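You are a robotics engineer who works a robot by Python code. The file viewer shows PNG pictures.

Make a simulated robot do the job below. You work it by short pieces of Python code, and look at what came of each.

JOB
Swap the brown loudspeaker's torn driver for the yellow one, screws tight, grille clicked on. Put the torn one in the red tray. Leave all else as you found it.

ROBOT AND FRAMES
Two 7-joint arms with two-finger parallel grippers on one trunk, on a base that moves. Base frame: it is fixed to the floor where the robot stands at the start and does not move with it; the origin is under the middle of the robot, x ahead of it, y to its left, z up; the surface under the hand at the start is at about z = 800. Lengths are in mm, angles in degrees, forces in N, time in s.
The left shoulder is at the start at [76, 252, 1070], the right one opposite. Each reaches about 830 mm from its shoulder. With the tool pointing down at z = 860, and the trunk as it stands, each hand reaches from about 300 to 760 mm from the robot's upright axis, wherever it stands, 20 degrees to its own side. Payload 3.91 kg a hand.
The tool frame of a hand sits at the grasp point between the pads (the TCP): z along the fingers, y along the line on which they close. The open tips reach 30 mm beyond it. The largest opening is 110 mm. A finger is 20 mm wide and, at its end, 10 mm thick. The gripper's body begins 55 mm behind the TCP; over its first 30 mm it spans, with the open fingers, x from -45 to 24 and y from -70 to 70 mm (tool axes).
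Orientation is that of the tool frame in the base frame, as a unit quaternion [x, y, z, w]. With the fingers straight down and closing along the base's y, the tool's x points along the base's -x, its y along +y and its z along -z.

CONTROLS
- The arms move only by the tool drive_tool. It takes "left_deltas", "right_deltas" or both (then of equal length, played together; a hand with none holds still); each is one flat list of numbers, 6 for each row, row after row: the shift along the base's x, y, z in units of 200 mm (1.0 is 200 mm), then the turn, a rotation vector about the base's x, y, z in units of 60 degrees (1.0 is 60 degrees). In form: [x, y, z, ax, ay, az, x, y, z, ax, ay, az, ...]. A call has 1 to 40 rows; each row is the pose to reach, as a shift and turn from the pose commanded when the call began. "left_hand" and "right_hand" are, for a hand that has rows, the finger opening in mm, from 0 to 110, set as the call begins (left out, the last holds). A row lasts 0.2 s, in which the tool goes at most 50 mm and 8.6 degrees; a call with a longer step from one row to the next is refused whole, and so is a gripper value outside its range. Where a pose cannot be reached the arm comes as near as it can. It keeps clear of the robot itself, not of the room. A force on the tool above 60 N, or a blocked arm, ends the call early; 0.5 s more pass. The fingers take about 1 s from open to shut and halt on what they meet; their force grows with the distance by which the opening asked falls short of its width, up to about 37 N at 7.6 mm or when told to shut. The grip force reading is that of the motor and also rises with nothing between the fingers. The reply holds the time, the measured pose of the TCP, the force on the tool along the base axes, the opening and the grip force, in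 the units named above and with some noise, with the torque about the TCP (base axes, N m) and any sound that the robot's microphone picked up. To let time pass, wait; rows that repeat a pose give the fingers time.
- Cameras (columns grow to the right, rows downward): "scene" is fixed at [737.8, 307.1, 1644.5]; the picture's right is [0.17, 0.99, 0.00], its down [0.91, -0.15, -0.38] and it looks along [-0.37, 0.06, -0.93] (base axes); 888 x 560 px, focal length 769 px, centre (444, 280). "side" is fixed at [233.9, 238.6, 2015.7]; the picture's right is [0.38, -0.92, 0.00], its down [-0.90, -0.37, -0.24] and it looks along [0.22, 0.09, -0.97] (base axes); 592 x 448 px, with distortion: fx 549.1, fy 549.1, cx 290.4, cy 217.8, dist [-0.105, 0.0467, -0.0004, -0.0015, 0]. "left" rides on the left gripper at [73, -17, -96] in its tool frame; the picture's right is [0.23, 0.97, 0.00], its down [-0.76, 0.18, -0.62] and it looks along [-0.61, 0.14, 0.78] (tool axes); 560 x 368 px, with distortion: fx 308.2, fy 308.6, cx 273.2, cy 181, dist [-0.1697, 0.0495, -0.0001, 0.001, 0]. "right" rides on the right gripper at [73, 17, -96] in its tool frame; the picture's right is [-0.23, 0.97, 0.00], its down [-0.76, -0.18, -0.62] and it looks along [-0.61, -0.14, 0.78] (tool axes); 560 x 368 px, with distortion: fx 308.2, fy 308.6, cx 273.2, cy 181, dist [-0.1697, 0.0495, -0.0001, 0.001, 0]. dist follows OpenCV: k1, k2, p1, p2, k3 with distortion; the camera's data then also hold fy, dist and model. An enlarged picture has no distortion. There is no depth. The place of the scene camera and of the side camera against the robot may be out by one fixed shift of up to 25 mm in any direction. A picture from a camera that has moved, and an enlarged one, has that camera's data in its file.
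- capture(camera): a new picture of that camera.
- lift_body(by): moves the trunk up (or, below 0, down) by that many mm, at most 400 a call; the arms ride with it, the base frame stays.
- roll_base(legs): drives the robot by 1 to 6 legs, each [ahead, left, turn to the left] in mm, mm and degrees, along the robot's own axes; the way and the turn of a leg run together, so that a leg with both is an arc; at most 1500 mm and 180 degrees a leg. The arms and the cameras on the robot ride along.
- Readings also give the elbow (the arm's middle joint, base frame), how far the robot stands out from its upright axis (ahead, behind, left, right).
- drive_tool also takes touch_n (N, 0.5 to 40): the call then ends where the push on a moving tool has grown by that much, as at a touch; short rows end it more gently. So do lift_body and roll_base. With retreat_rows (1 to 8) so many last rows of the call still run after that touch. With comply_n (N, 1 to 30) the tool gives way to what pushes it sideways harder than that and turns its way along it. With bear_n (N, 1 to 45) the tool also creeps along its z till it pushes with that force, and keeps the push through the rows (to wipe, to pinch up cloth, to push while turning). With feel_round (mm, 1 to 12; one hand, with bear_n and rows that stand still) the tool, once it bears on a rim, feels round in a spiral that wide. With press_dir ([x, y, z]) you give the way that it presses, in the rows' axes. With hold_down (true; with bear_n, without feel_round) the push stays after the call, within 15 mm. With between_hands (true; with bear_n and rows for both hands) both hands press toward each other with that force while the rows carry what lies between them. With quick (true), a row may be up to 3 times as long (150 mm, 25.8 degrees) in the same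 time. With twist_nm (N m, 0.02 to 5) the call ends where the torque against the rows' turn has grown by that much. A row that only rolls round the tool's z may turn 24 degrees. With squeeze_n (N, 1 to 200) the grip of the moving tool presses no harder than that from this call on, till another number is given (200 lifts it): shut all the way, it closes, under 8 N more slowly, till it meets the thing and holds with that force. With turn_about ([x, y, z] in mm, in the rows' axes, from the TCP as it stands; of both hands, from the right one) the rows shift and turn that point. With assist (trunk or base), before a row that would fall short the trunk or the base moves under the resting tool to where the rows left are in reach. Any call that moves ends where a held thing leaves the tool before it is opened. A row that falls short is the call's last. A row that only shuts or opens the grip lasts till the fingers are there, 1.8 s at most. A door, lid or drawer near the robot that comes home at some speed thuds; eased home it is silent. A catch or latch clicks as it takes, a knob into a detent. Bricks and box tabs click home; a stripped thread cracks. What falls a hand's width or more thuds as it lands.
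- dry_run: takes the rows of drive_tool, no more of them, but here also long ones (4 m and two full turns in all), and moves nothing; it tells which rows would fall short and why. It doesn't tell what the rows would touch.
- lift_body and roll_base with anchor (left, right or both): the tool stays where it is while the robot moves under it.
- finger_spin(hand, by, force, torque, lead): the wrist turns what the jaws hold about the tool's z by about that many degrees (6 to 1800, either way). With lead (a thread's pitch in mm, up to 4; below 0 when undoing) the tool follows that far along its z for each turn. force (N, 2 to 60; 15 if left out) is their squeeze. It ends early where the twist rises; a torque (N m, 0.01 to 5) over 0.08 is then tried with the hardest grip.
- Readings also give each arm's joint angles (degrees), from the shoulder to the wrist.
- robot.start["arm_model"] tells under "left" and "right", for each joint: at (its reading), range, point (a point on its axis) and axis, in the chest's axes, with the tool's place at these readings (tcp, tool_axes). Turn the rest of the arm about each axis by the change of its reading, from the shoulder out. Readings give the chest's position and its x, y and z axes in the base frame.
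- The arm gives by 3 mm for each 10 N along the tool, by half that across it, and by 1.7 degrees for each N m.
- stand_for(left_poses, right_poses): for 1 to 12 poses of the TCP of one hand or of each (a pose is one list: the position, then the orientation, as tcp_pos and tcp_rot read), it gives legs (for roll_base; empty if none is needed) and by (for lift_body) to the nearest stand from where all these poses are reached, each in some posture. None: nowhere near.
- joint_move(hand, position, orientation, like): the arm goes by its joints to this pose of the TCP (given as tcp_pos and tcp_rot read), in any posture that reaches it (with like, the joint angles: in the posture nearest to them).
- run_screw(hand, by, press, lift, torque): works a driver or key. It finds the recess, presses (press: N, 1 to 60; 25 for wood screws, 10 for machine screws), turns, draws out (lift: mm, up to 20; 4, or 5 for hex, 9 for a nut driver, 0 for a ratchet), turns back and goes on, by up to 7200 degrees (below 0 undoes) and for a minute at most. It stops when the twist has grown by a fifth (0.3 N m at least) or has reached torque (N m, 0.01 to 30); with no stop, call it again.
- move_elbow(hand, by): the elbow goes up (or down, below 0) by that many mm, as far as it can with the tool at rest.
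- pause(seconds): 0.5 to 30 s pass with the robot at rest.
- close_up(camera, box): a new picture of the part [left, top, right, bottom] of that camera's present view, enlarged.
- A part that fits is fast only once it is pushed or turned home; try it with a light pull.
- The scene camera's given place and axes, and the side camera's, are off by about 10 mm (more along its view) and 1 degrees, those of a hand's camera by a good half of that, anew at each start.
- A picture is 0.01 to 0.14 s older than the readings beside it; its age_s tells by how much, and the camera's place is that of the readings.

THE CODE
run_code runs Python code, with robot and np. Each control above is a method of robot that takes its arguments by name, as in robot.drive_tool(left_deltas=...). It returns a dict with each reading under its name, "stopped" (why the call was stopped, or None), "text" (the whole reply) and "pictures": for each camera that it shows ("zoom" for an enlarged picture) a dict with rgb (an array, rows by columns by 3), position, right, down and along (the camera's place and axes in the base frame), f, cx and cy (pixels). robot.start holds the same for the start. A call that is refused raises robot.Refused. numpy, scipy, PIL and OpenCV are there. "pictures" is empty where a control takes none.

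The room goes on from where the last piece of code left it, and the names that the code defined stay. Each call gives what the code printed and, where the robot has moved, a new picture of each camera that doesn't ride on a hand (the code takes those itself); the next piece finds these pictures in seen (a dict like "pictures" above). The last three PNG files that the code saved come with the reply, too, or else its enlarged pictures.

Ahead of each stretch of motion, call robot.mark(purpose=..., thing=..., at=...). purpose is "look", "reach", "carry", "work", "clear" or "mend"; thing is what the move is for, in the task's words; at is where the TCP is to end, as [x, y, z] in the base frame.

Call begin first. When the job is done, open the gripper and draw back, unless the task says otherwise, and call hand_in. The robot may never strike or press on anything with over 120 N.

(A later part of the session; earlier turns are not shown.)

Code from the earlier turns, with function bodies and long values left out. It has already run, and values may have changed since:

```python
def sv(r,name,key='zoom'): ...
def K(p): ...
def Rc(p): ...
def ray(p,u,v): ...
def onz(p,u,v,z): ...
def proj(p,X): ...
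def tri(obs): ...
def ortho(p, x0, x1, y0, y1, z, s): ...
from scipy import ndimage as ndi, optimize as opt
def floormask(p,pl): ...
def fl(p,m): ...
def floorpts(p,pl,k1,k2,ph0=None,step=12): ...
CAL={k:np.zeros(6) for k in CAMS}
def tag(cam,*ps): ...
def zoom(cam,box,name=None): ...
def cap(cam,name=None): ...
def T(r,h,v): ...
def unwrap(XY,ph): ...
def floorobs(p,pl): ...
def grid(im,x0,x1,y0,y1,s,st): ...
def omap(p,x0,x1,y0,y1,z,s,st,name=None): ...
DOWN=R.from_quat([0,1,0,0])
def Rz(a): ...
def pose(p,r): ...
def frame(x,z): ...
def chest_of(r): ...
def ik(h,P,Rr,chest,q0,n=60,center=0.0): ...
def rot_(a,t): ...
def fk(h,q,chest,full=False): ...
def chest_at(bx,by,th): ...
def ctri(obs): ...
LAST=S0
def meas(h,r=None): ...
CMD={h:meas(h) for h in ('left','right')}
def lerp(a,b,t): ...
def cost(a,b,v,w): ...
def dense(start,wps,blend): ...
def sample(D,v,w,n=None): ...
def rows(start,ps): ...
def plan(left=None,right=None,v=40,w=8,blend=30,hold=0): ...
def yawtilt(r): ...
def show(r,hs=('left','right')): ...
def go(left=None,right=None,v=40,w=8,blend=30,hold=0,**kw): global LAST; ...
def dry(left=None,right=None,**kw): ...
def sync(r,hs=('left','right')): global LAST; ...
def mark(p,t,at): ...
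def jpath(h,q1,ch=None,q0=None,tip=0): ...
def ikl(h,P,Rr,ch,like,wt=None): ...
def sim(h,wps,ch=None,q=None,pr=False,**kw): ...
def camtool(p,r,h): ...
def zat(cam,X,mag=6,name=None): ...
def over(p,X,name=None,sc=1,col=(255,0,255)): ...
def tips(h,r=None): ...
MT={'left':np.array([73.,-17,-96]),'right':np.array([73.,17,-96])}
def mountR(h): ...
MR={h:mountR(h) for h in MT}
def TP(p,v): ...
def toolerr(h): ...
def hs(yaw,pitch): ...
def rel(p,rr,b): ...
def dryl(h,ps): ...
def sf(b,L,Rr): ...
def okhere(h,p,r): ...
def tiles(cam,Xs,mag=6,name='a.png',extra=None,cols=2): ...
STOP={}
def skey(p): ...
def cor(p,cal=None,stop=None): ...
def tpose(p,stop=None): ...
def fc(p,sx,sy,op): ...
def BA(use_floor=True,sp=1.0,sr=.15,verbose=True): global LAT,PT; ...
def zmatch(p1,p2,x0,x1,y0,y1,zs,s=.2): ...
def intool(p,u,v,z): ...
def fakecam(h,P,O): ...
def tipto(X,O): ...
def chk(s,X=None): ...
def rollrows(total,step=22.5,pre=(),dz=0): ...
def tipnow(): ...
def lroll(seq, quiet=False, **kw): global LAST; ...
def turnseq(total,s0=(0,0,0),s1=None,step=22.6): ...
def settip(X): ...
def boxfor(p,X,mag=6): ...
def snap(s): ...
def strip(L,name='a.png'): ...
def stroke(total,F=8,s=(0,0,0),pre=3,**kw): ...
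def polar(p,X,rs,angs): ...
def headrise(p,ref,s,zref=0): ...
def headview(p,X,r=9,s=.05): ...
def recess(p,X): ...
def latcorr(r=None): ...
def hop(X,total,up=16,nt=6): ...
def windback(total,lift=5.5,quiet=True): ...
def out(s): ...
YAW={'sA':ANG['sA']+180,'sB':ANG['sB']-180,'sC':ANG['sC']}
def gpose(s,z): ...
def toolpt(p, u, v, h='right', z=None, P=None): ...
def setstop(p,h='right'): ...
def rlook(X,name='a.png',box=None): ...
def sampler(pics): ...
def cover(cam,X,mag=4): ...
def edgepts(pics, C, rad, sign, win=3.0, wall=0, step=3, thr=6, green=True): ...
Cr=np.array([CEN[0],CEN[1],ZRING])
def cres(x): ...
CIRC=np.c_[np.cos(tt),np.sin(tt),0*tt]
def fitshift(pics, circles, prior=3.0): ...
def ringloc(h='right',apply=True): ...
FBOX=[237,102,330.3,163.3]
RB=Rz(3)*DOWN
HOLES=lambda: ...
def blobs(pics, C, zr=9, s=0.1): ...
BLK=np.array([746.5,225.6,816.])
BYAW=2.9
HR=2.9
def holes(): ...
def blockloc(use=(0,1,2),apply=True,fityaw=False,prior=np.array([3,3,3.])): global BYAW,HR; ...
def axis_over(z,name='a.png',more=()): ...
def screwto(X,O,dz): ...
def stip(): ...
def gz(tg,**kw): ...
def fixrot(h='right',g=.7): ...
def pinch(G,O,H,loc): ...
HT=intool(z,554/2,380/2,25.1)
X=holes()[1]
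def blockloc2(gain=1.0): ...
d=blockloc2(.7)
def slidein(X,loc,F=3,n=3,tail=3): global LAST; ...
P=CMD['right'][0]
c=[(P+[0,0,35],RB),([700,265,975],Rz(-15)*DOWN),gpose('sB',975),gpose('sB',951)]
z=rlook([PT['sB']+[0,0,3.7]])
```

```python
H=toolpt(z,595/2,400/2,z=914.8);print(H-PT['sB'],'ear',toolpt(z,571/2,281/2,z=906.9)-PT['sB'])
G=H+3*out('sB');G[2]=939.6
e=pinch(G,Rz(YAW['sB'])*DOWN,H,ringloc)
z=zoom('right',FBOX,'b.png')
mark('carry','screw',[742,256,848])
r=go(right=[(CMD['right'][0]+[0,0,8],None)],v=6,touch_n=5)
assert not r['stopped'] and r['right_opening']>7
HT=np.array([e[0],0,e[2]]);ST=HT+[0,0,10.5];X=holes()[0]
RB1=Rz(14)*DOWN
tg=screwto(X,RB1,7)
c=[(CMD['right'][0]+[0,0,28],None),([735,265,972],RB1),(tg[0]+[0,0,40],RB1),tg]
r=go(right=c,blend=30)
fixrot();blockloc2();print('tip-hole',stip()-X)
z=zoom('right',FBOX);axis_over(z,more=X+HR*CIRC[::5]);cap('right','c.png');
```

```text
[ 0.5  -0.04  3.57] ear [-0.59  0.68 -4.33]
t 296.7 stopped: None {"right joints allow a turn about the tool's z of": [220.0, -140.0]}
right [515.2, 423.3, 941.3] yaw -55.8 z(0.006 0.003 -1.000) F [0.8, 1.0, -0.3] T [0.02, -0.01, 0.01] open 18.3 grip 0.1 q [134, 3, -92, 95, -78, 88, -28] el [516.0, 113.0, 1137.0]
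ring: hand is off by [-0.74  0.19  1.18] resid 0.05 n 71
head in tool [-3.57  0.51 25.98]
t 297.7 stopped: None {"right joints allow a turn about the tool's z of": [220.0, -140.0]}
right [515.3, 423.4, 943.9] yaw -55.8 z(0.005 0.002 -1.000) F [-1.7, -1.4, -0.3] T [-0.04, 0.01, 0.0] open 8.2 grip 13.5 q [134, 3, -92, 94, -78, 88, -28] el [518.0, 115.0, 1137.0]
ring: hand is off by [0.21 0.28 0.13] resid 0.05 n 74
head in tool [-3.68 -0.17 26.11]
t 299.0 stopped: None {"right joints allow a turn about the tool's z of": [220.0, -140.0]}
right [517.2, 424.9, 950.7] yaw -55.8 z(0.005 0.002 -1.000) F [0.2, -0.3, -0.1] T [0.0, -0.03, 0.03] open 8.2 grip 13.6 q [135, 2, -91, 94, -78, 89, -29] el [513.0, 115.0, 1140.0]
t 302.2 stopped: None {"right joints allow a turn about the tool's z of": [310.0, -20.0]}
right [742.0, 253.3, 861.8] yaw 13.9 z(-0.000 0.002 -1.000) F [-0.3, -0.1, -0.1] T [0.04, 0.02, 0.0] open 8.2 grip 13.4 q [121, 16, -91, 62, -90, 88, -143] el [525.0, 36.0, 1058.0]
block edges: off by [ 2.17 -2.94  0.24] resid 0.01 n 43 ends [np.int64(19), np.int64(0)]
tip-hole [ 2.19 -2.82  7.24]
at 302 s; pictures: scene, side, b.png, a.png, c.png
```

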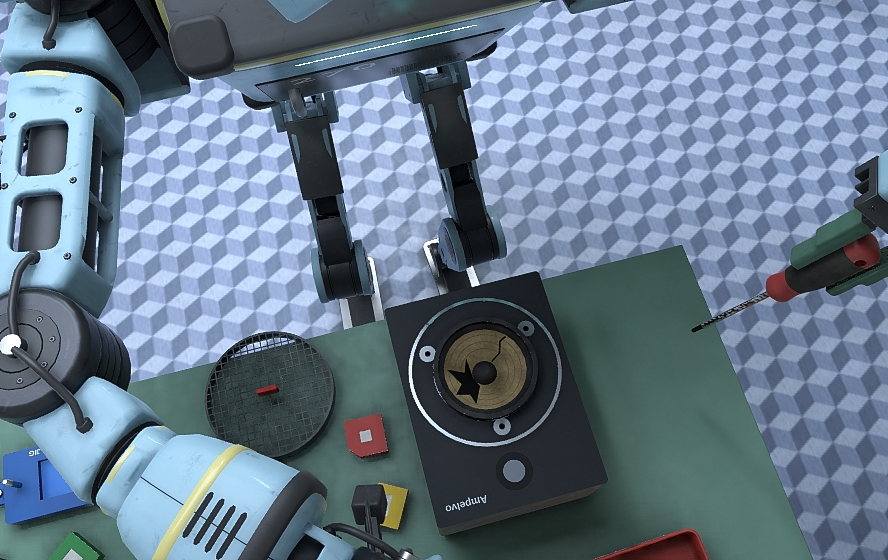

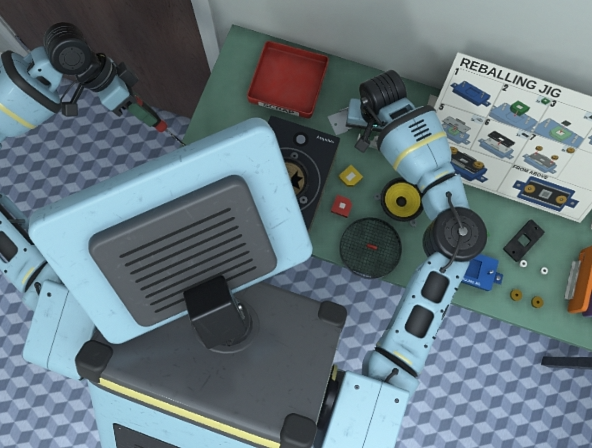

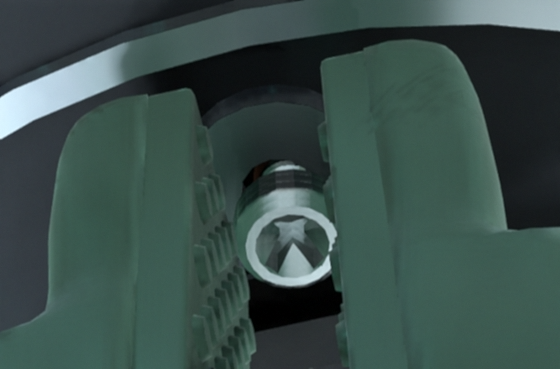

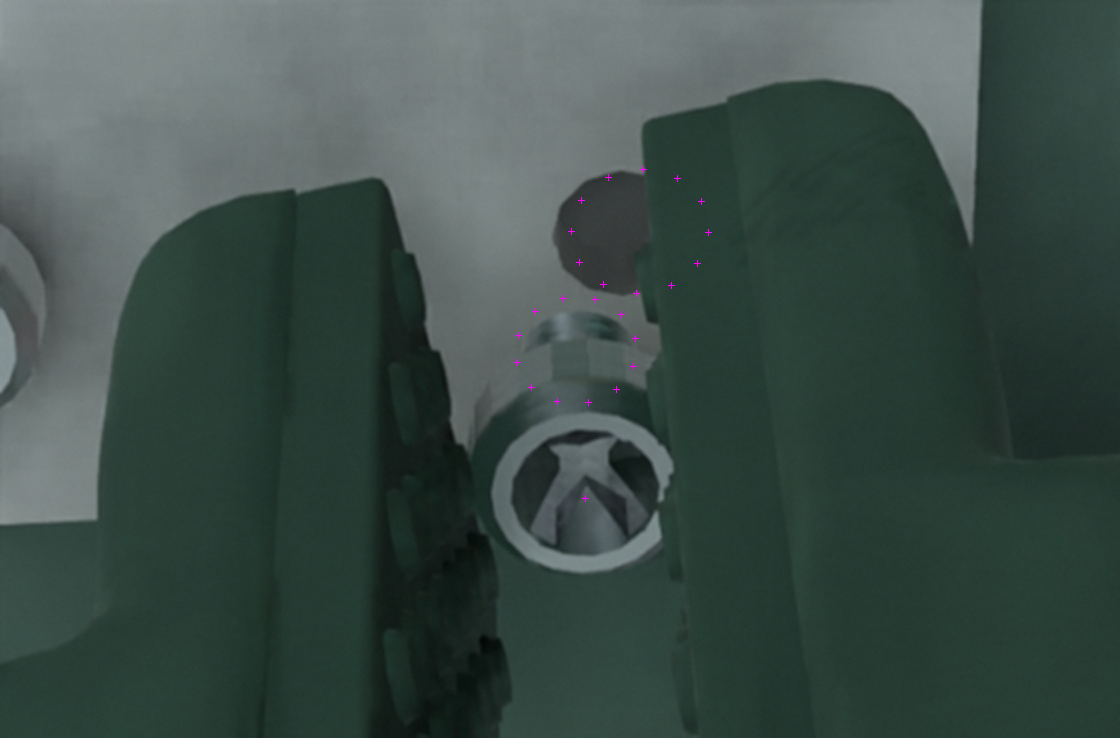

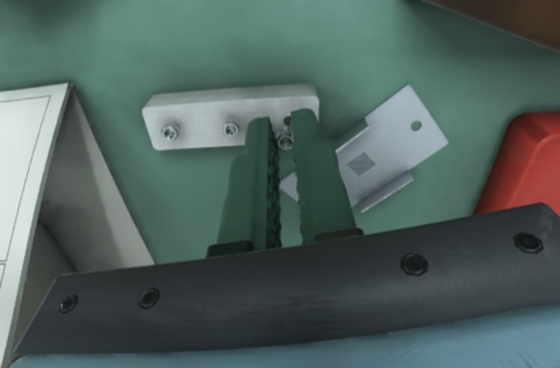

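```python
def occluded(t,op):
    c=MT['right']+MR['right'].T@CAL['right'][:3];zs=np.arange(-55,30.1,1.5);pts=c+(t-c)*((zs-c[2])/(t[2]-c[2]))[:,None]
    return bool(((abs(pts[:,0])<11)&(abs(pts[:,1])<op/2+np.where(zs>8,11.5,16))).any())
import inspect
def blockloc2(gain=1.0):
    p=cap('right');setstop(p);Mb=Rz(BYAW);tot=np.zeros(3)
    segs=[(BLK+Mb.apply([13,y,0]),Mb.apply([1,0,0])) for y in np.arange(-41,41.1,2)]+[(BLK+Mb.apply([x,45*s,0]),Mb.apply([0,s,0])) for x in np.arange(-10,10.1,1) for s in (-1,1)]
    pics=cover('right',np.array([a for a,n in segs]),5)
    for win in (4,1.5):
        f=sampler(pics);E=[];rs=np.arange(-win,win,.05);cp=cor(p)['position'];P,O=tpose(p)
        for a,n in segs:
            if occluded(O.inv().apply(a-P),LAST['right_opening']) or (cp-a)@n>0: continue
            c=f(a+rs[:,None]*n)
            if np.isnan(c).any(): continue
            g=-ndi.gaussian_filter1d(c[:,0],4,order=1)*20;i=np.argmax(g[5:-5])+5
            if g[i]>25: E.append((a+rs[i]*n,a,n))
        Ee,A_,N=[np.array(x) for x in zip(*E)]
        def res(d):
            v=Ee-cp;X=cp+d+v*((BLK[2]-cp[2]-d[2])/v[:,2:3]);return np.r_[((X-A_)*N).sum(1),(d+tot)*[.05,.05,.1]]
        s=opt.least_squares(res,np.zeros(3),loss='soft_l1',f_scale=.15);STOP[skey(p)][:3]+=s.x;tot+=s.x
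    print('block edges: off by',tot,'resid',round(np.median(abs(s.fun)),2),'n',len(E),'ends',[int((N@Mb.apply([0,k,0])>.5).sum()) for k in (-1,1)])
    CMD['right']=(CMD['right'][0]+tot*gain,CMD['right'][1]);return tot
HT=intool(z,583/2,492/2,26.1);ST=HT+[0,0,10.5];print(HT)
blockloc2();print('tip-hole',stip()-X)
r=gz(screwto(X,RB1,1.3),v=10);blockloc2();print('tip-hole',stip()-X)
r=slidein(X,blockloc2,n=1,tail=5)
z=zoom('right',FBOX);axis_over(z,more=X+HR*CIRC[::5]);
```

```text
[-3.41  0.01 26.1 ]
block edges: off by [-0.92  0.64  1.4 ] resid 0.01 n 54 ends [21, 12]
tip-hole [ 1.   -2.24  8.66]
t 303.3 stopped: None {"right joints allow a turn about the tool's z of": [310.0, -20.0]}
right [741.9, 256.8, 853.9] yaw 13.9 z(-0.003 -0.004 -1.000) F [-0.3, 0.6, 0.5] T [-0.02, 0.0, -0.03] open 8.2 grip 13.7 q [121, 16, -93, 62, -89, 87, -143] el [524.0, 38.0, 1062.0]
block edges: off by [-0.94  1.16 -0.31] resid 0.0 n 43 ends [21, 0]
tip-hole [-0.94  1.16  0.99]
t 304.6 stopped: None {'left_mean force': [0.1, -0.05, -0.84], 'right_mean force': [0.01, -0.19, 0.73], "right joints allow a turn about the tool's z of": [310.0, -20.0]}
right [743.0, 255.0, 850.2] yaw 13.9 z(-0.002 -0.004 -1.000) F [0.0, 0.3, 3.9] T [-0.02, 0.01, 0.02] open 8.2 grip 13.8 q [121, 16, -93, 62, -90, 86, -144] el [525.0, 41.0, 1058.0]
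block edges: off by [ 0.76 -0.34 -0.85] resid 0.0 n 46 ends [21, 4]
tip-hole [ 0.76 -0.34 -3.56]
at 305 s; pictures: scene, side, a.png
```

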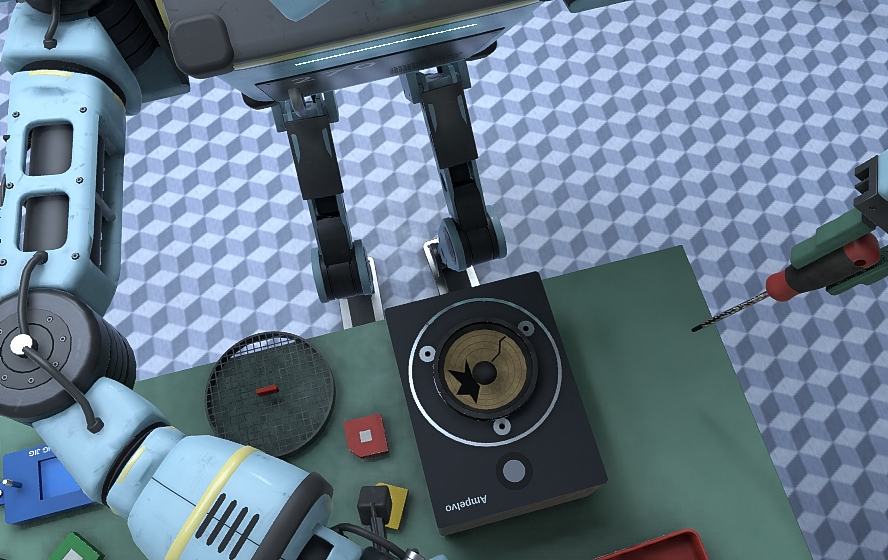

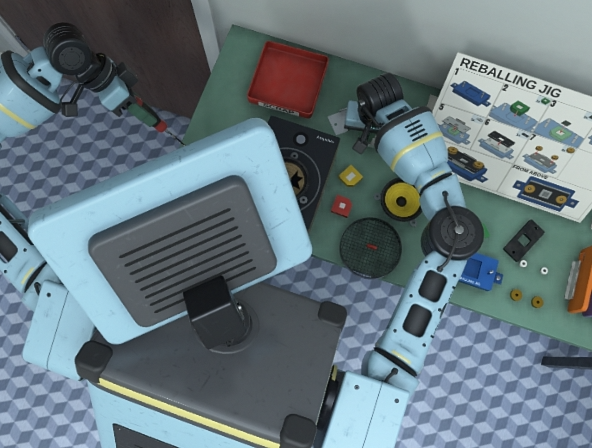

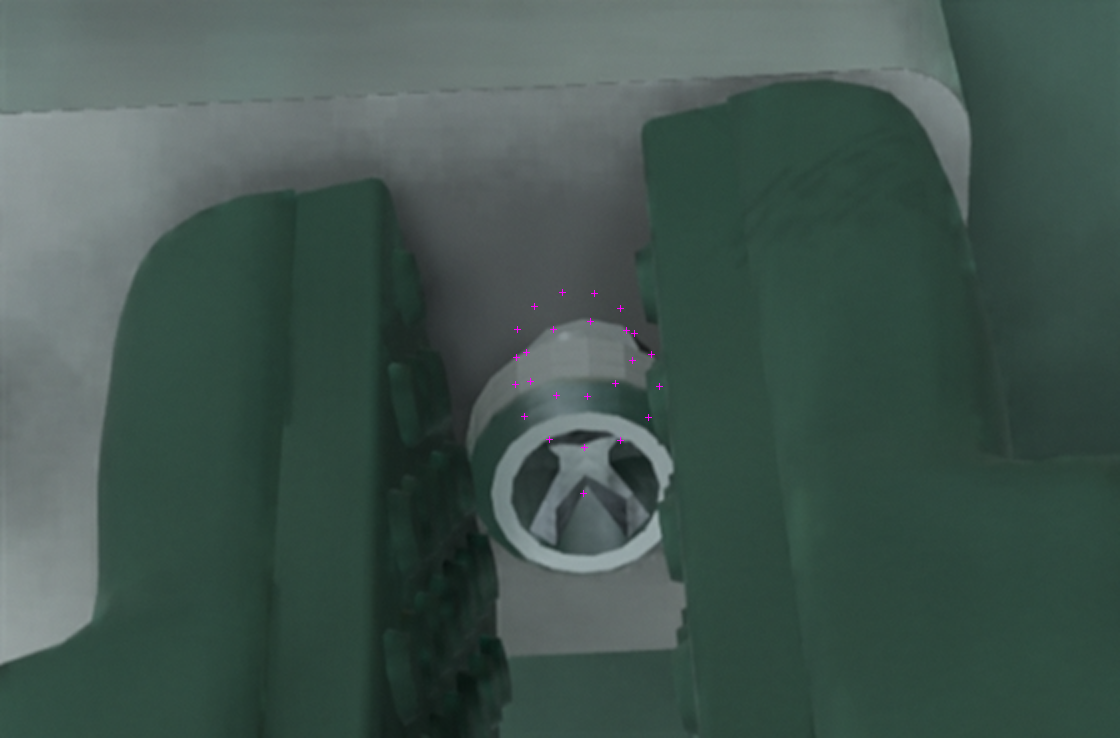

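```python
mark('clear','screw',CMD['right'][0]+[0,0,30])
r=gz((CMD['right'][0]+[0,0,1],None),right_hand=18)
CMD['right']=(CMD['right'][0]+[0,0,-2],CMD['right'][1])
zz=zoom('right',FBOX,'b.png')
P=CMD['right'][0];RD=Rz(4)*DOWN
r=go(right=[(P+[0,0,22],None)])
zblk=zoom('right',[130,40,380,204]);fixrot();blockloc2()
DG=np.array([Cr[0],Cr[1],937.8])
mark('reach','torn driver',DG)
c=[([725,268,975],Rz(10)*DOWN),(DG+[0,0,42],RD),(DG+[0,0,20],RD)]
r=go(right=c,blend=35,right_hand=110,squeeze_n=200)
fixrot();ringloc()
cap('right','a.png');omap(zblk,720,775,170,285,822.7,.1,5,'c.png');
```

```text
t 305.3 stopped: None {"right joints allow a turn about the tool's z of": [310.0, -20.0]}
right [742.3, 255.4, 847.6] yaw 13.9 z(-0.001 -0.006 -1.000) F [0.7, -0.2, 1.2] T [-0.01, -0.02, 0.0] open 18.3 grip 0.0 q [121, 16, -93, 62, -90, 86, -143] el [523.0, 38.0, 1060.0]
t 306.2 stopped: None {"right joints allow a turn about the tool's z of": [310.0, -20.0]}
right [741.8, 254.9, 871.3] yaw 13.9 z(-0.002 -0.004 -1.000) F [1.1, 0.1, -0.1] T [0.02, -0.01, 0.04] open 18.3 grip 0.1 q [122, 16, -92, 62, -89, 88, -143] el [525.0, 35.0, 1069.0]
block edges: off by [-0.93  0.16  0.45] resid 0.0 n 48 ends [21, 6]
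t 308.9 stopped: None {"right joints allow a turn about the tool's z of": [290.0, -70.0]}
right [551.2, 371.6, 957.5] yaw 4.4 z(0.002 0.000 -1.000) F [0.4, -0.6, 0.5] T [0.04, -0.01, 0.0] open 109.9 grip 0.1 q [131, 11, -87, 96, -80, 94, -94] el [523.0, 67.0, 1125.0]
ring: hand is off by [ 2.17 -1.57 -1.45] resid 0.05 n 81
at 309 s; pictures: scene, side, b.png, a.png, c.png
```

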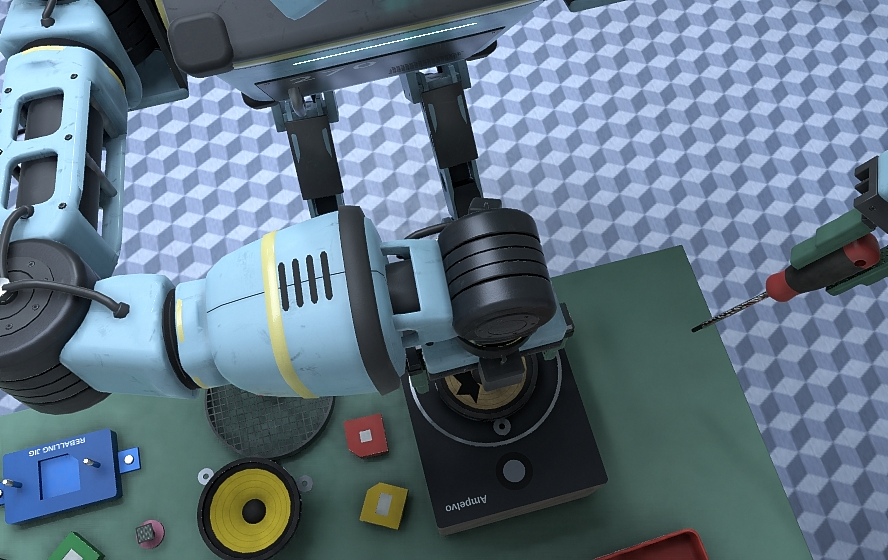

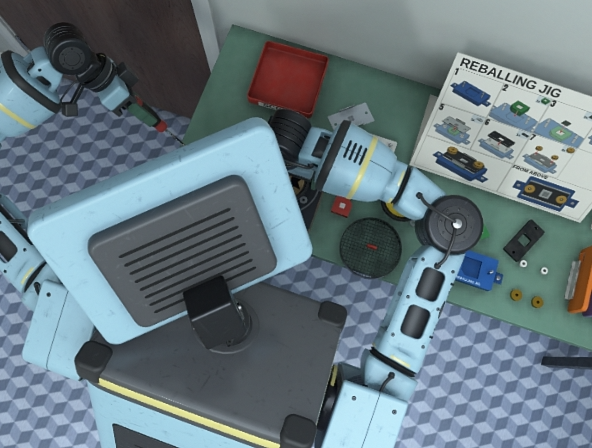

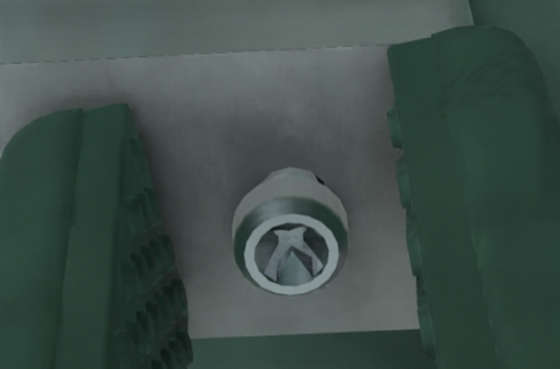

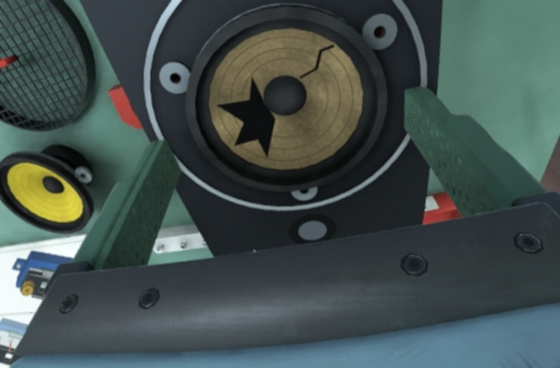

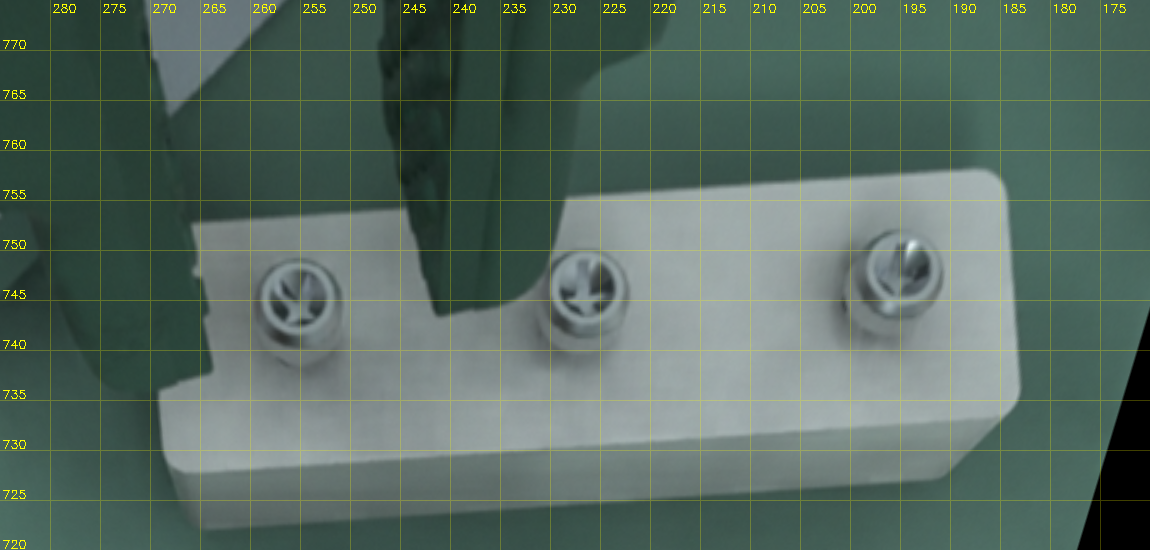

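```python
# record the holes of the old ears as the cabinet's screw places
EARS={}
for s in ('sA','sB','sC'):
    X=np.array([*PT[s][:2],906.9]);pc=zat('right',X);E=edgepts([pc],X,2.9,1,1.3,0,8,green=False)
    f=opt.least_squares(lambda x:np.linalg.norm(E[:,:2]-x[:2],axis=1)-x[2],[*X[:2],2.9],loss='cauchy',f_scale=.1).x
    pc=zat('scene',X);E2=edgepts([pc],X,2.9,1,1.3,0,8,green=False)
    f2=opt.least_squares(lambda x:np.linalg.norm(E2[:,:2]-x[:2],axis=1)-x[2],[*X[:2],2.9],loss='cauchy',f_scale=.1).x
    EARS[s]=f;print(s,len(E),f,np.linalg.norm(f[:2]-Cr[:2]),np.degrees(np.arctan2(*(f[:2]-Cr[:2])[::-1])),'scene',f2,np.linalg.norm(f2[:2]-Cr[:2]),np.degrees(np.arctan2(*(f2[:2]-Cr[:2])[::-1])))
DG[2]=938.3
r=go(right=[(DG,RD)],v=12);ringloc()
r=go(right=[(CMD['right'][0],None)],right_hand=0);ringloc();P0g=CMD['right']
pOldHeld=cap('right','b.png')
mark('carry','torn driver',[803,472,876])
r=go(right=[(CMD['right'][0]+[0,0,68],None)],v=10,touch_n=12)
cap('right','a.png');zat('left',Cr+[0,0,25],3,'c.png');
```

```text
sA 45 [523.29 321.42   2.89] 56.93598472334572 -116.45932505417379 scene [524.63 319.25   1.16] 58.31741022452323 -114.33549189440645
sB 45 [516.42 419.93   2.9 ] 57.43916214416299 124.13724916972137 scene [516.73 419.88   3.47] 57.22568795858127 123.91704328800914
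sC 32 [605.23 376.59   2.85] 56.73239708795265 4.24018272557377 scene [605.06 376.57   2.87] 56.56009470221114 4.23340078946577
t 310.0 stopped: None {"right joints allow a turn about the tool's z of": [290.0, -80.0]}
right [549.1, 374.1, 938.7] yaw 3.8 z(0.002 0.000 -1.000) F [0.8, 0.0, -0.1] T [0.01, 0.03, 0.0] open 109.9 grip 0.1 q [130, 11, -88, 97, -82, 92, -93] el [524.0, 68.0, 1113.0]
ring: hand is off by [-0.88  1.79 -0.7 ] resid 0.04 n 83
t 311.0 stopped: None {'left_mean force': [-0.07, -0.1, -0.8], 'right_mean force': [-0.03, 0.1, 0.37], "right joints allow a turn about the tool's z of": [290.0, -80.0]}
right [549.5, 373.6, 938.6] yaw 3.8 z(0.000 -0.002 -1.000) F [-0.8, -0.5, -0.4] T [0.13, 0.01, 0.03] open 99.4 grip 36.9 q [130, 11, -88, 97, -82, 92, -93] el [524.0, 68.0, 1113.0]
ring: hand is off by [ 0.47 -0.74 -0.14] resid 0.05 n 83
t 314.2 stopped: None {"right joints allow a turn about the tool's z of": [280.0, -80.0]}
right [546.9, 375.3, 1006.8] yaw 3.8 z(0.000 -0.002 -1.000) F [0.0, -0.7, -3.9] T [0.0, -0.04, -0.01] open 99.4 grip 36.4 q [135, 10, -83, 94, -76, 98, -94] el [516.0, 71.0, 1148.0]
at 314 s; pictures: scene, side, b.png, a.png, c.png
```

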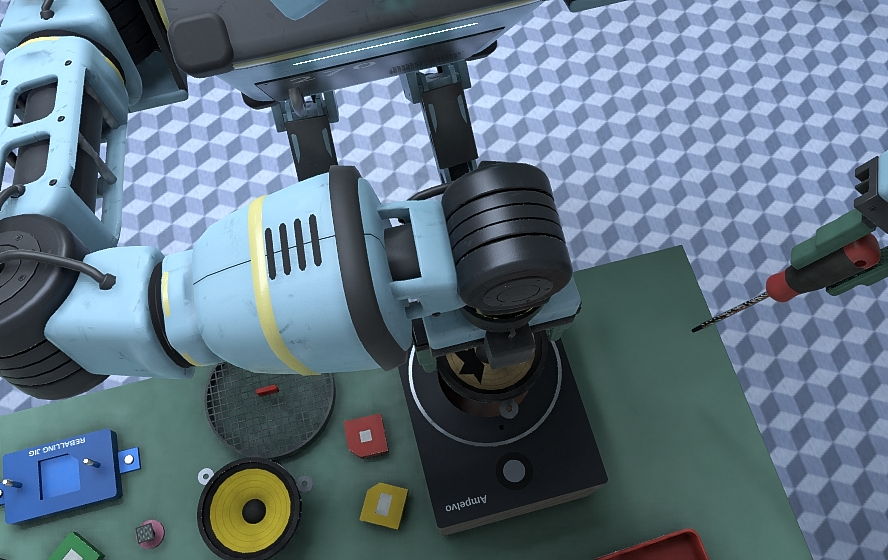

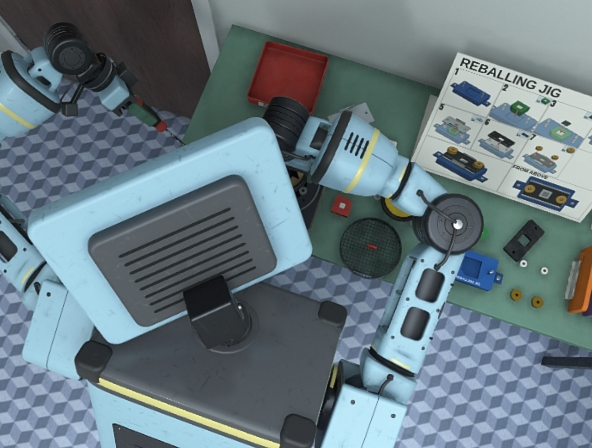

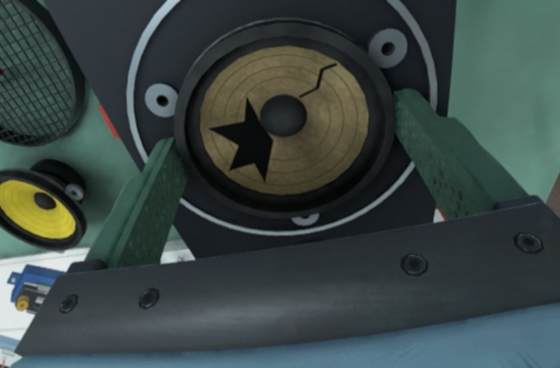

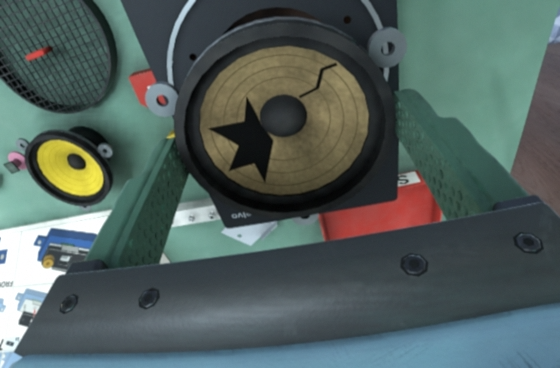

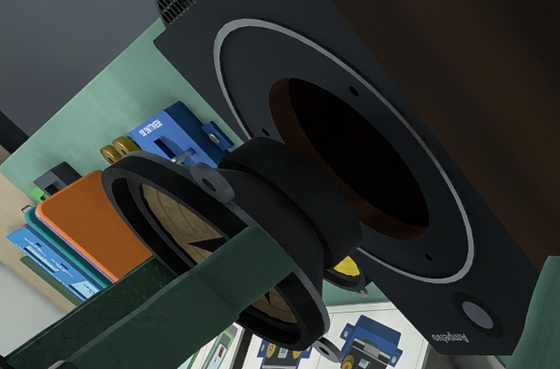

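```python
def roll(legs):
    b0=np.array(LAST['robot x, y, heading']);old=dict(CMD)
    r=sync(robot.roll_base(legs=legs));b1=np.array(r['robot x, y, heading']);print(b0,b1)
    for h in CMD:
        p=cap(h);STOP.pop(skey(p),None);CMD[h]=lerp(tpose(p),meas(h),.5)
    return r
r=roll([[82,104,0]])
TR=np.array([803,475,876.5])
c=[([790,476,1000],Rz(4)*DOWN),(TR+[0,0,70],RD),(TR+[0,0,12],RD)]
a_,PS=plan(right=c,blend=40,v=35);print(np.array([p for p,o in PS['right']]).round());t=robot.dry_run(**a_)['text'];print(t)
if 'every row' in t:
    r=go(right=c,blend=40,v=35)
cap('right','a.png');zoom('side',[220,20,360,130],'b.png');cap('left','c.png');
```

```text
t 316.1 stopped: None {}
left [615.1, 783.1, 1018.4] yaw -31.2 z(0.000 -0.495 -0.869) F [0.7, 0.7, -0.7] T [0.02, 0.01, 0.01] open 32.7 grip 37.6 q [136, 70, -88, 102, 124, -89, -3] el [340.0, 996.0, 1105.0]
right [622.4, 478.5, 1006.4] yaw 3.7 z(-0.000 0.002 -1.000) F [-0.5, -0.1, -3.5] T [0.0, -0.01, -0.01] open 99.4 grip 37.1 q [135, 10, -83, 94, -77, 98, -94] el [593.0, 174.0, 1149.0]
[ 96.2 320.3   4.8] [175.1 425.4   3.9]
[[ 636.  478. 1006.]
 [ 663.  478. 1005.]
 [ 698.  477. 1003.]
 [ 732.  477. 1002.]
 [ 766.  476.  999.]
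 [ 794.  476.  981.]
 [ 801.  475.  947.]
 [ 803.  475.  918.]
 [ 803.  475.  898.]
 [ 803.  475.  888.]]
every row is in reach
t 318.5 stopped: None {"right joints allow a turn about the tool's z of": [300.0, -40.0]}
right [803.8, 475.7, 887.1] yaw 3.7 z(-0.000 0.004 -1.000) F [0.1, 0.5, -4.4] T [0.03, 0.01, 0.0] open 99.4 grip 36.9 q [123, -3, -90, 46, -89, 90, -131] el [594.0, 248.0, 1077.0]
at 318 s; pictures: scene, side, a.png, b.png, c.png
```

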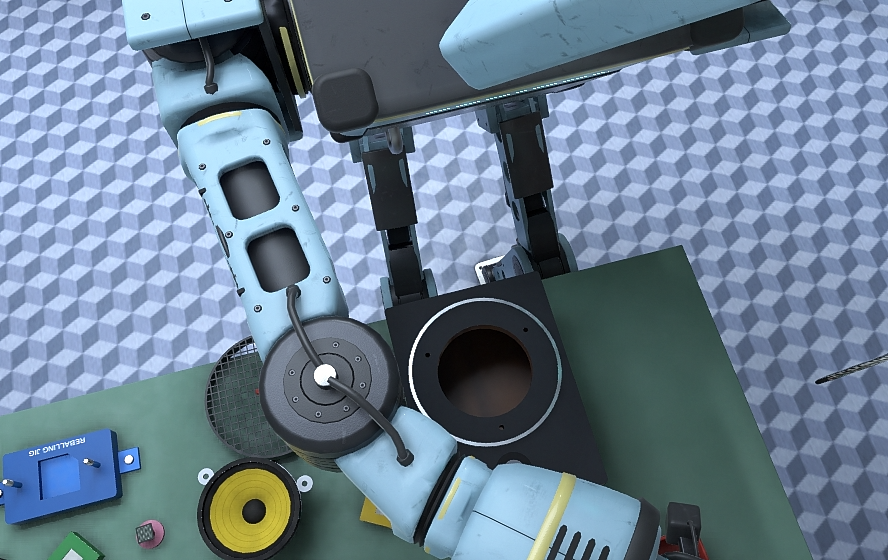

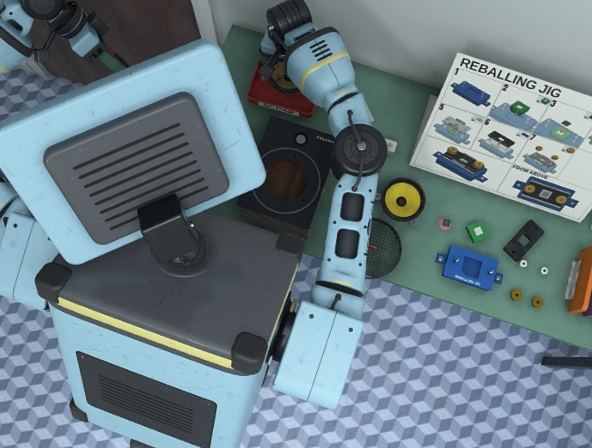

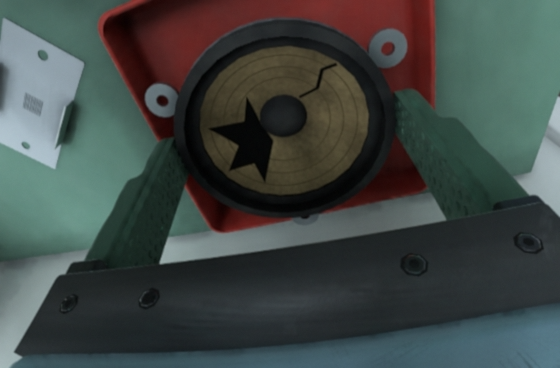

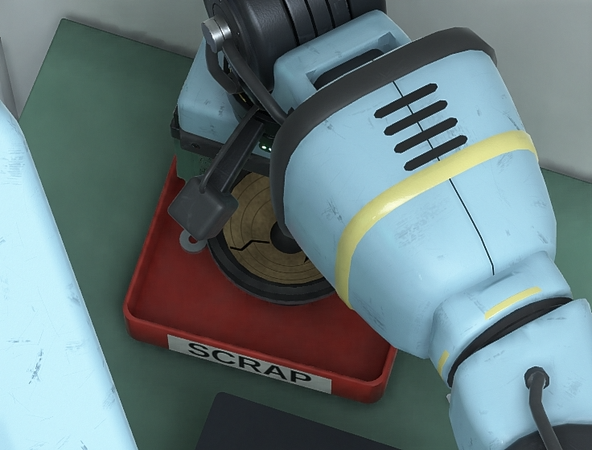

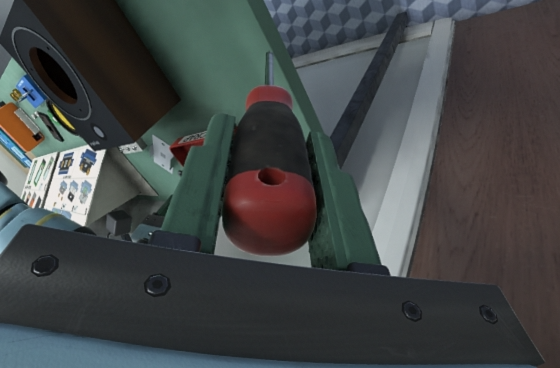

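```python
r=gz((TR+[0,0,-4],RD),v=3,touch_n=5)
mark('clear','torn driver',TR+[0,0,100])
r=gz((CMD['right'][0],None),right_hand=110)
zc_empty=zoom('scene',[410,295,565,450],'a.png')
def circfit(E,X,r0):
    s=opt.least_squares(lambda x:np.linalg.norm(E[:,:2]-x[:2],axis=1)-x[2],[*X[:2],r0],loss='soft_l1',f_scale=.1);return s.x
for s in ('sA','sB','sC'):
    X=np.array([*EARS[s][:2],904.]);pc=zat('scene',X);E=edgepts([pc],X,2.5,1,1.2,0,8,green=False,thr=2);f=circfit(E,X,2.5)
    print(s,len(E),f,np.linalg.norm(f[:2]-Cr[:2]),np.degrees(np.arctan2(*(f[:2]-Cr[:2])[::-1])))
e1,e2=PT['ear1'],PT['ear2'];m=(e1+e2)/2;d=e2-e1;L=np.linalg.norm(d[:2]);n=np.array([d[1],-d[0],0])/L
YC=m+n*L/2/np.sqrt(3);print(L/np.sqrt(3),YC,np.degrees(np.arctan2(n[1],n[0])))
omap(zc_empty,480,620,300,445,904,.2,10,'b.png');zoom('side',[220,20,360,130],'c.png');
```

```text
t 320.3 stopped: stopped in row 6 (right hand): the force on the tool changed by as much as was asked; the commanded pose now lies on the row's line, as far along as the tool got {"right joints allow a turn about the tool's z of": [300.0, -40.0], 'stopped in row 6 (right hand)': "the force on the tool changed by as much as was asked; the commanded pose now lies on the row's line, as far along as the tool got"}
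right [803.2, 475.5, 879.6] yaw 3.7 z(-0.000 0.002 -1.000) F [0.0, 0.0, -1.9] T [-0.03, 0.02, -0.02] open 99.4 grip 37.1 q [122, -2, -91, 46, -89, 90, -131] el [590.0, 249.0, 1072.0]
t 320.8 stopped: None {'left_mean force': [-0.15, 0.0, -0.91], 'right_mean force': [0.14, 0.26, -0.38], "right joints allow a turn about the tool's z of": [300.0, -40.0]}
right [803.4, 473.1, 879.9] yaw 3.7 z(-0.000 0.002 -1.000) F [0.4, -1.2, 0.1] T [0.04, 0.03, -0.02] open 109.9 grip 0.0 q [122, -2, -91, 46, -89, 90, -131] el [592.0, 247.0, 1073.0]
sA 45 [523.64 320.98   2.39] 57.170627266924285 -115.9478990942863
sB 45 [516.65 419.45   2.4 ] 56.90971003931996 124.22439829764218
sC 37 [605.35 376.31   2.35] 56.82814417147737 3.951974332777646
56.980717009408295 [627.23 124.74 844.32] -14.779197015179648
at 321 s; pictures: scene, side, a.png, b.png, c.png
```

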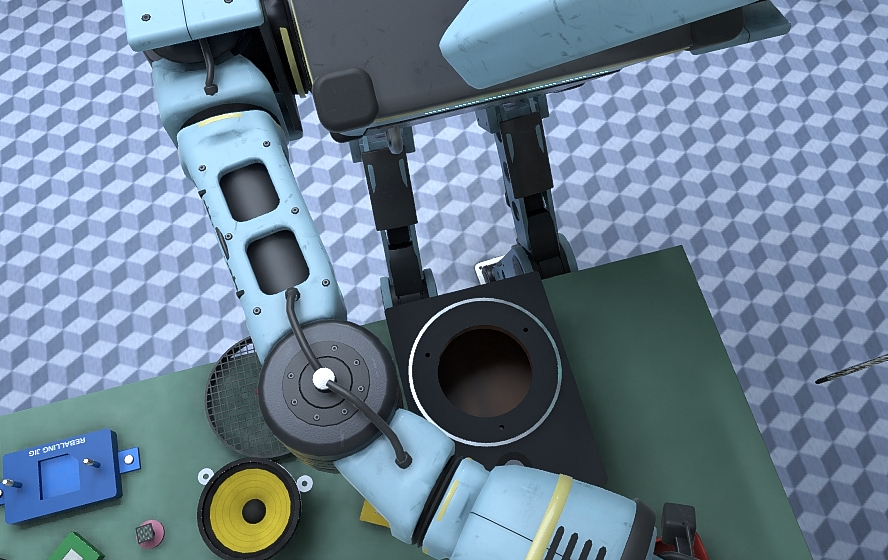

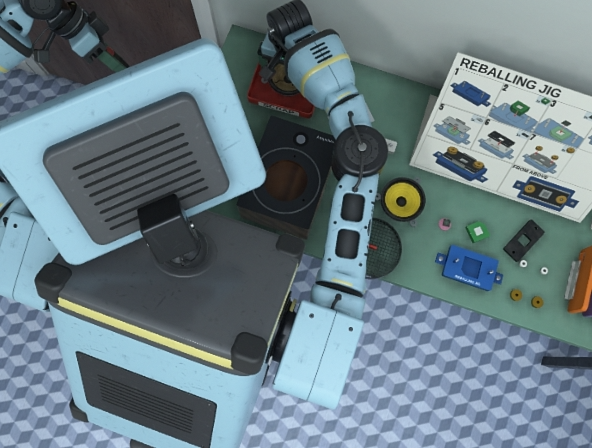

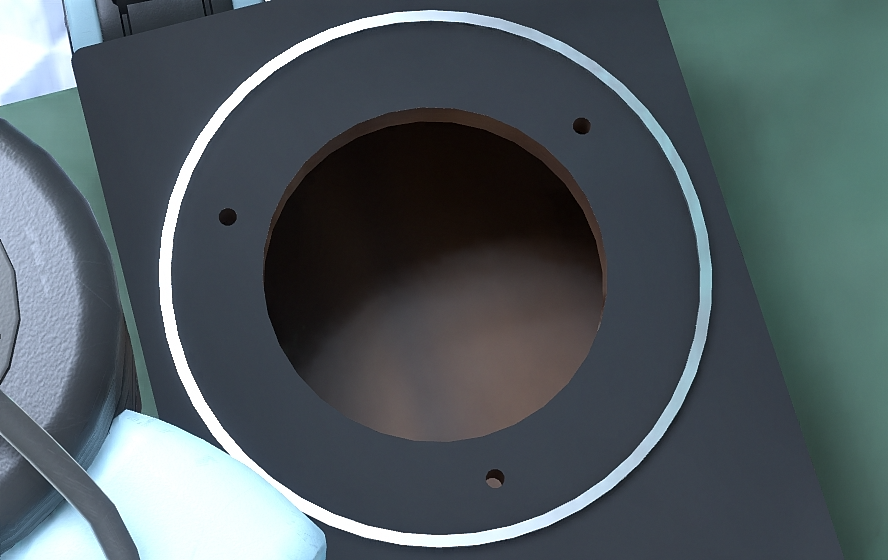

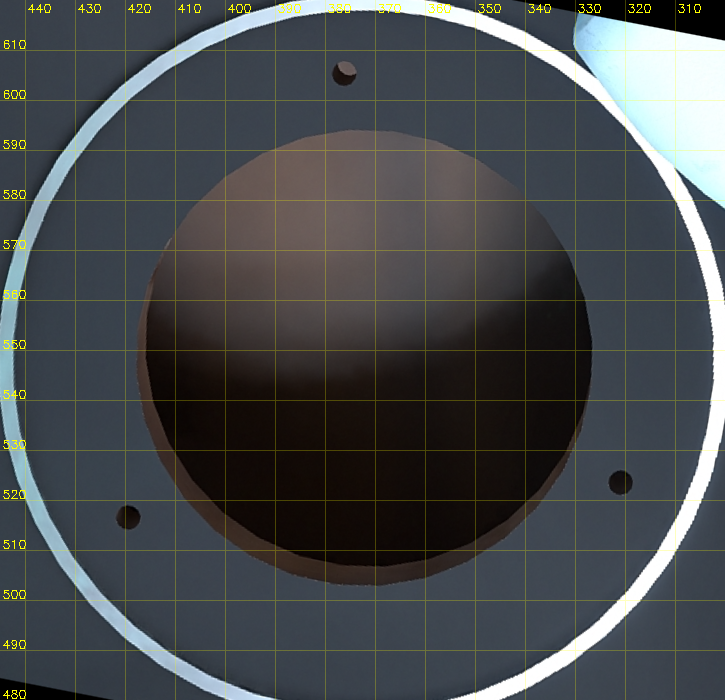

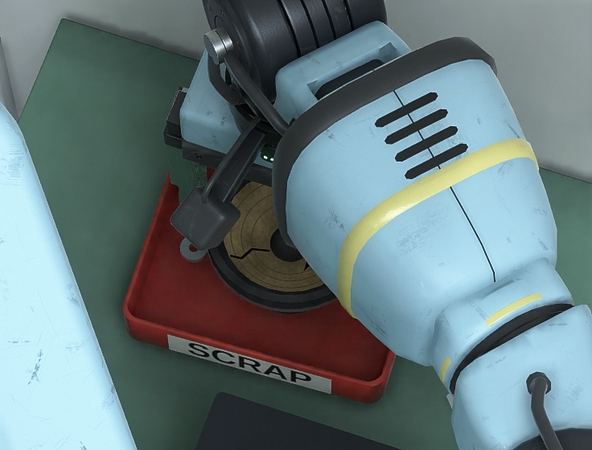

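```python
CC=np.array([548.58,372.3,904.]);A0=4.07
SH={s:CC+57*np.array([np.cos(np.radians(A0+k)),np.sin(np.radians(A0+k)),0]) for s,k in (('sC',0),('sB',120),('sA',240))}
RY=Rz(-14.8)*DOWN;YG=np.array([627.2,124.7,875.5])
mark('reach','yellow driver',YG)
P=CMD['right'][0]
r=go(right=[(P+[0,0,95],RD),([704,229,965],RY)],blend=45)
r=roll([[-84,-100,0]])
r=go(right=[(YG+[0,0,22],RY)])
fixrot()
def years(C,a0,z): return [np.array([C[0]+57*np.cos(np.radians(a0+k)),C[1]+57*np.sin(np.radians(a0+k)),z]) for k in (0,120,240)]
p=cap('right','b.png');setstop(p)
ZY=tiles('right',years(YC,-14.8,844.3),name='a.png')
```

```text
t 323.4 stopped: None {"right joints allow a turn about the tool's z of": [280.0, -60.0]}
right [703.6, 229.1, 965.8] yaw -14.9 z(-0.001 0.004 -1.000) F [-0.5, -0.1, -0.6] T [0.02, 0.02, 0.0] open 109.9 grip 0.1 q [130, 46, -85, 102, -82, 99, -104] el [533.0, -20.0, 1104.0]
t 325.3 stopped: None {}
left [535.9, 677.2, 1019.4] yaw -31.2 z(0.002 -0.495 -0.869) F [-1.0, -0.1, -1.4] T [0.03, -0.01, -0.02] open 32.7 grip 37.4 q [136, 70, -88, 102, 124, -88, -3] el [263.0, 887.0, 1104.0]
right [625.8, 121.6, 966.8] yaw -14.8 z(-0.001 0.004 -1.000) F [0.1, 0.2, -0.1] T [-0.01, -0.01, -0.03] open 109.9 grip 0.0 q [130, 46, -85, 102, -82, 99, -104] el [453.0, -128.0, 1105.0]
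[175.3 425.7   3.9] [ 93.2 316.5   4.3]
t 326.5 stopped: None {"right joints allow a turn about the tool's z of": [270.0, -60.0]}
right [628.1, 124.9, 898.1] yaw -14.8 z(-0.003 0.004 -1.000) F [-0.7, -0.8, 0.3] T [0.03, 0.02, 0.0] open 109.9 grip 0.0 q [122, 47, -88, 104, -89, 93, -104] el [455.0, -128.0, 1074.0]
at 326 s; pictures: scene, side, b.png, a.png
```

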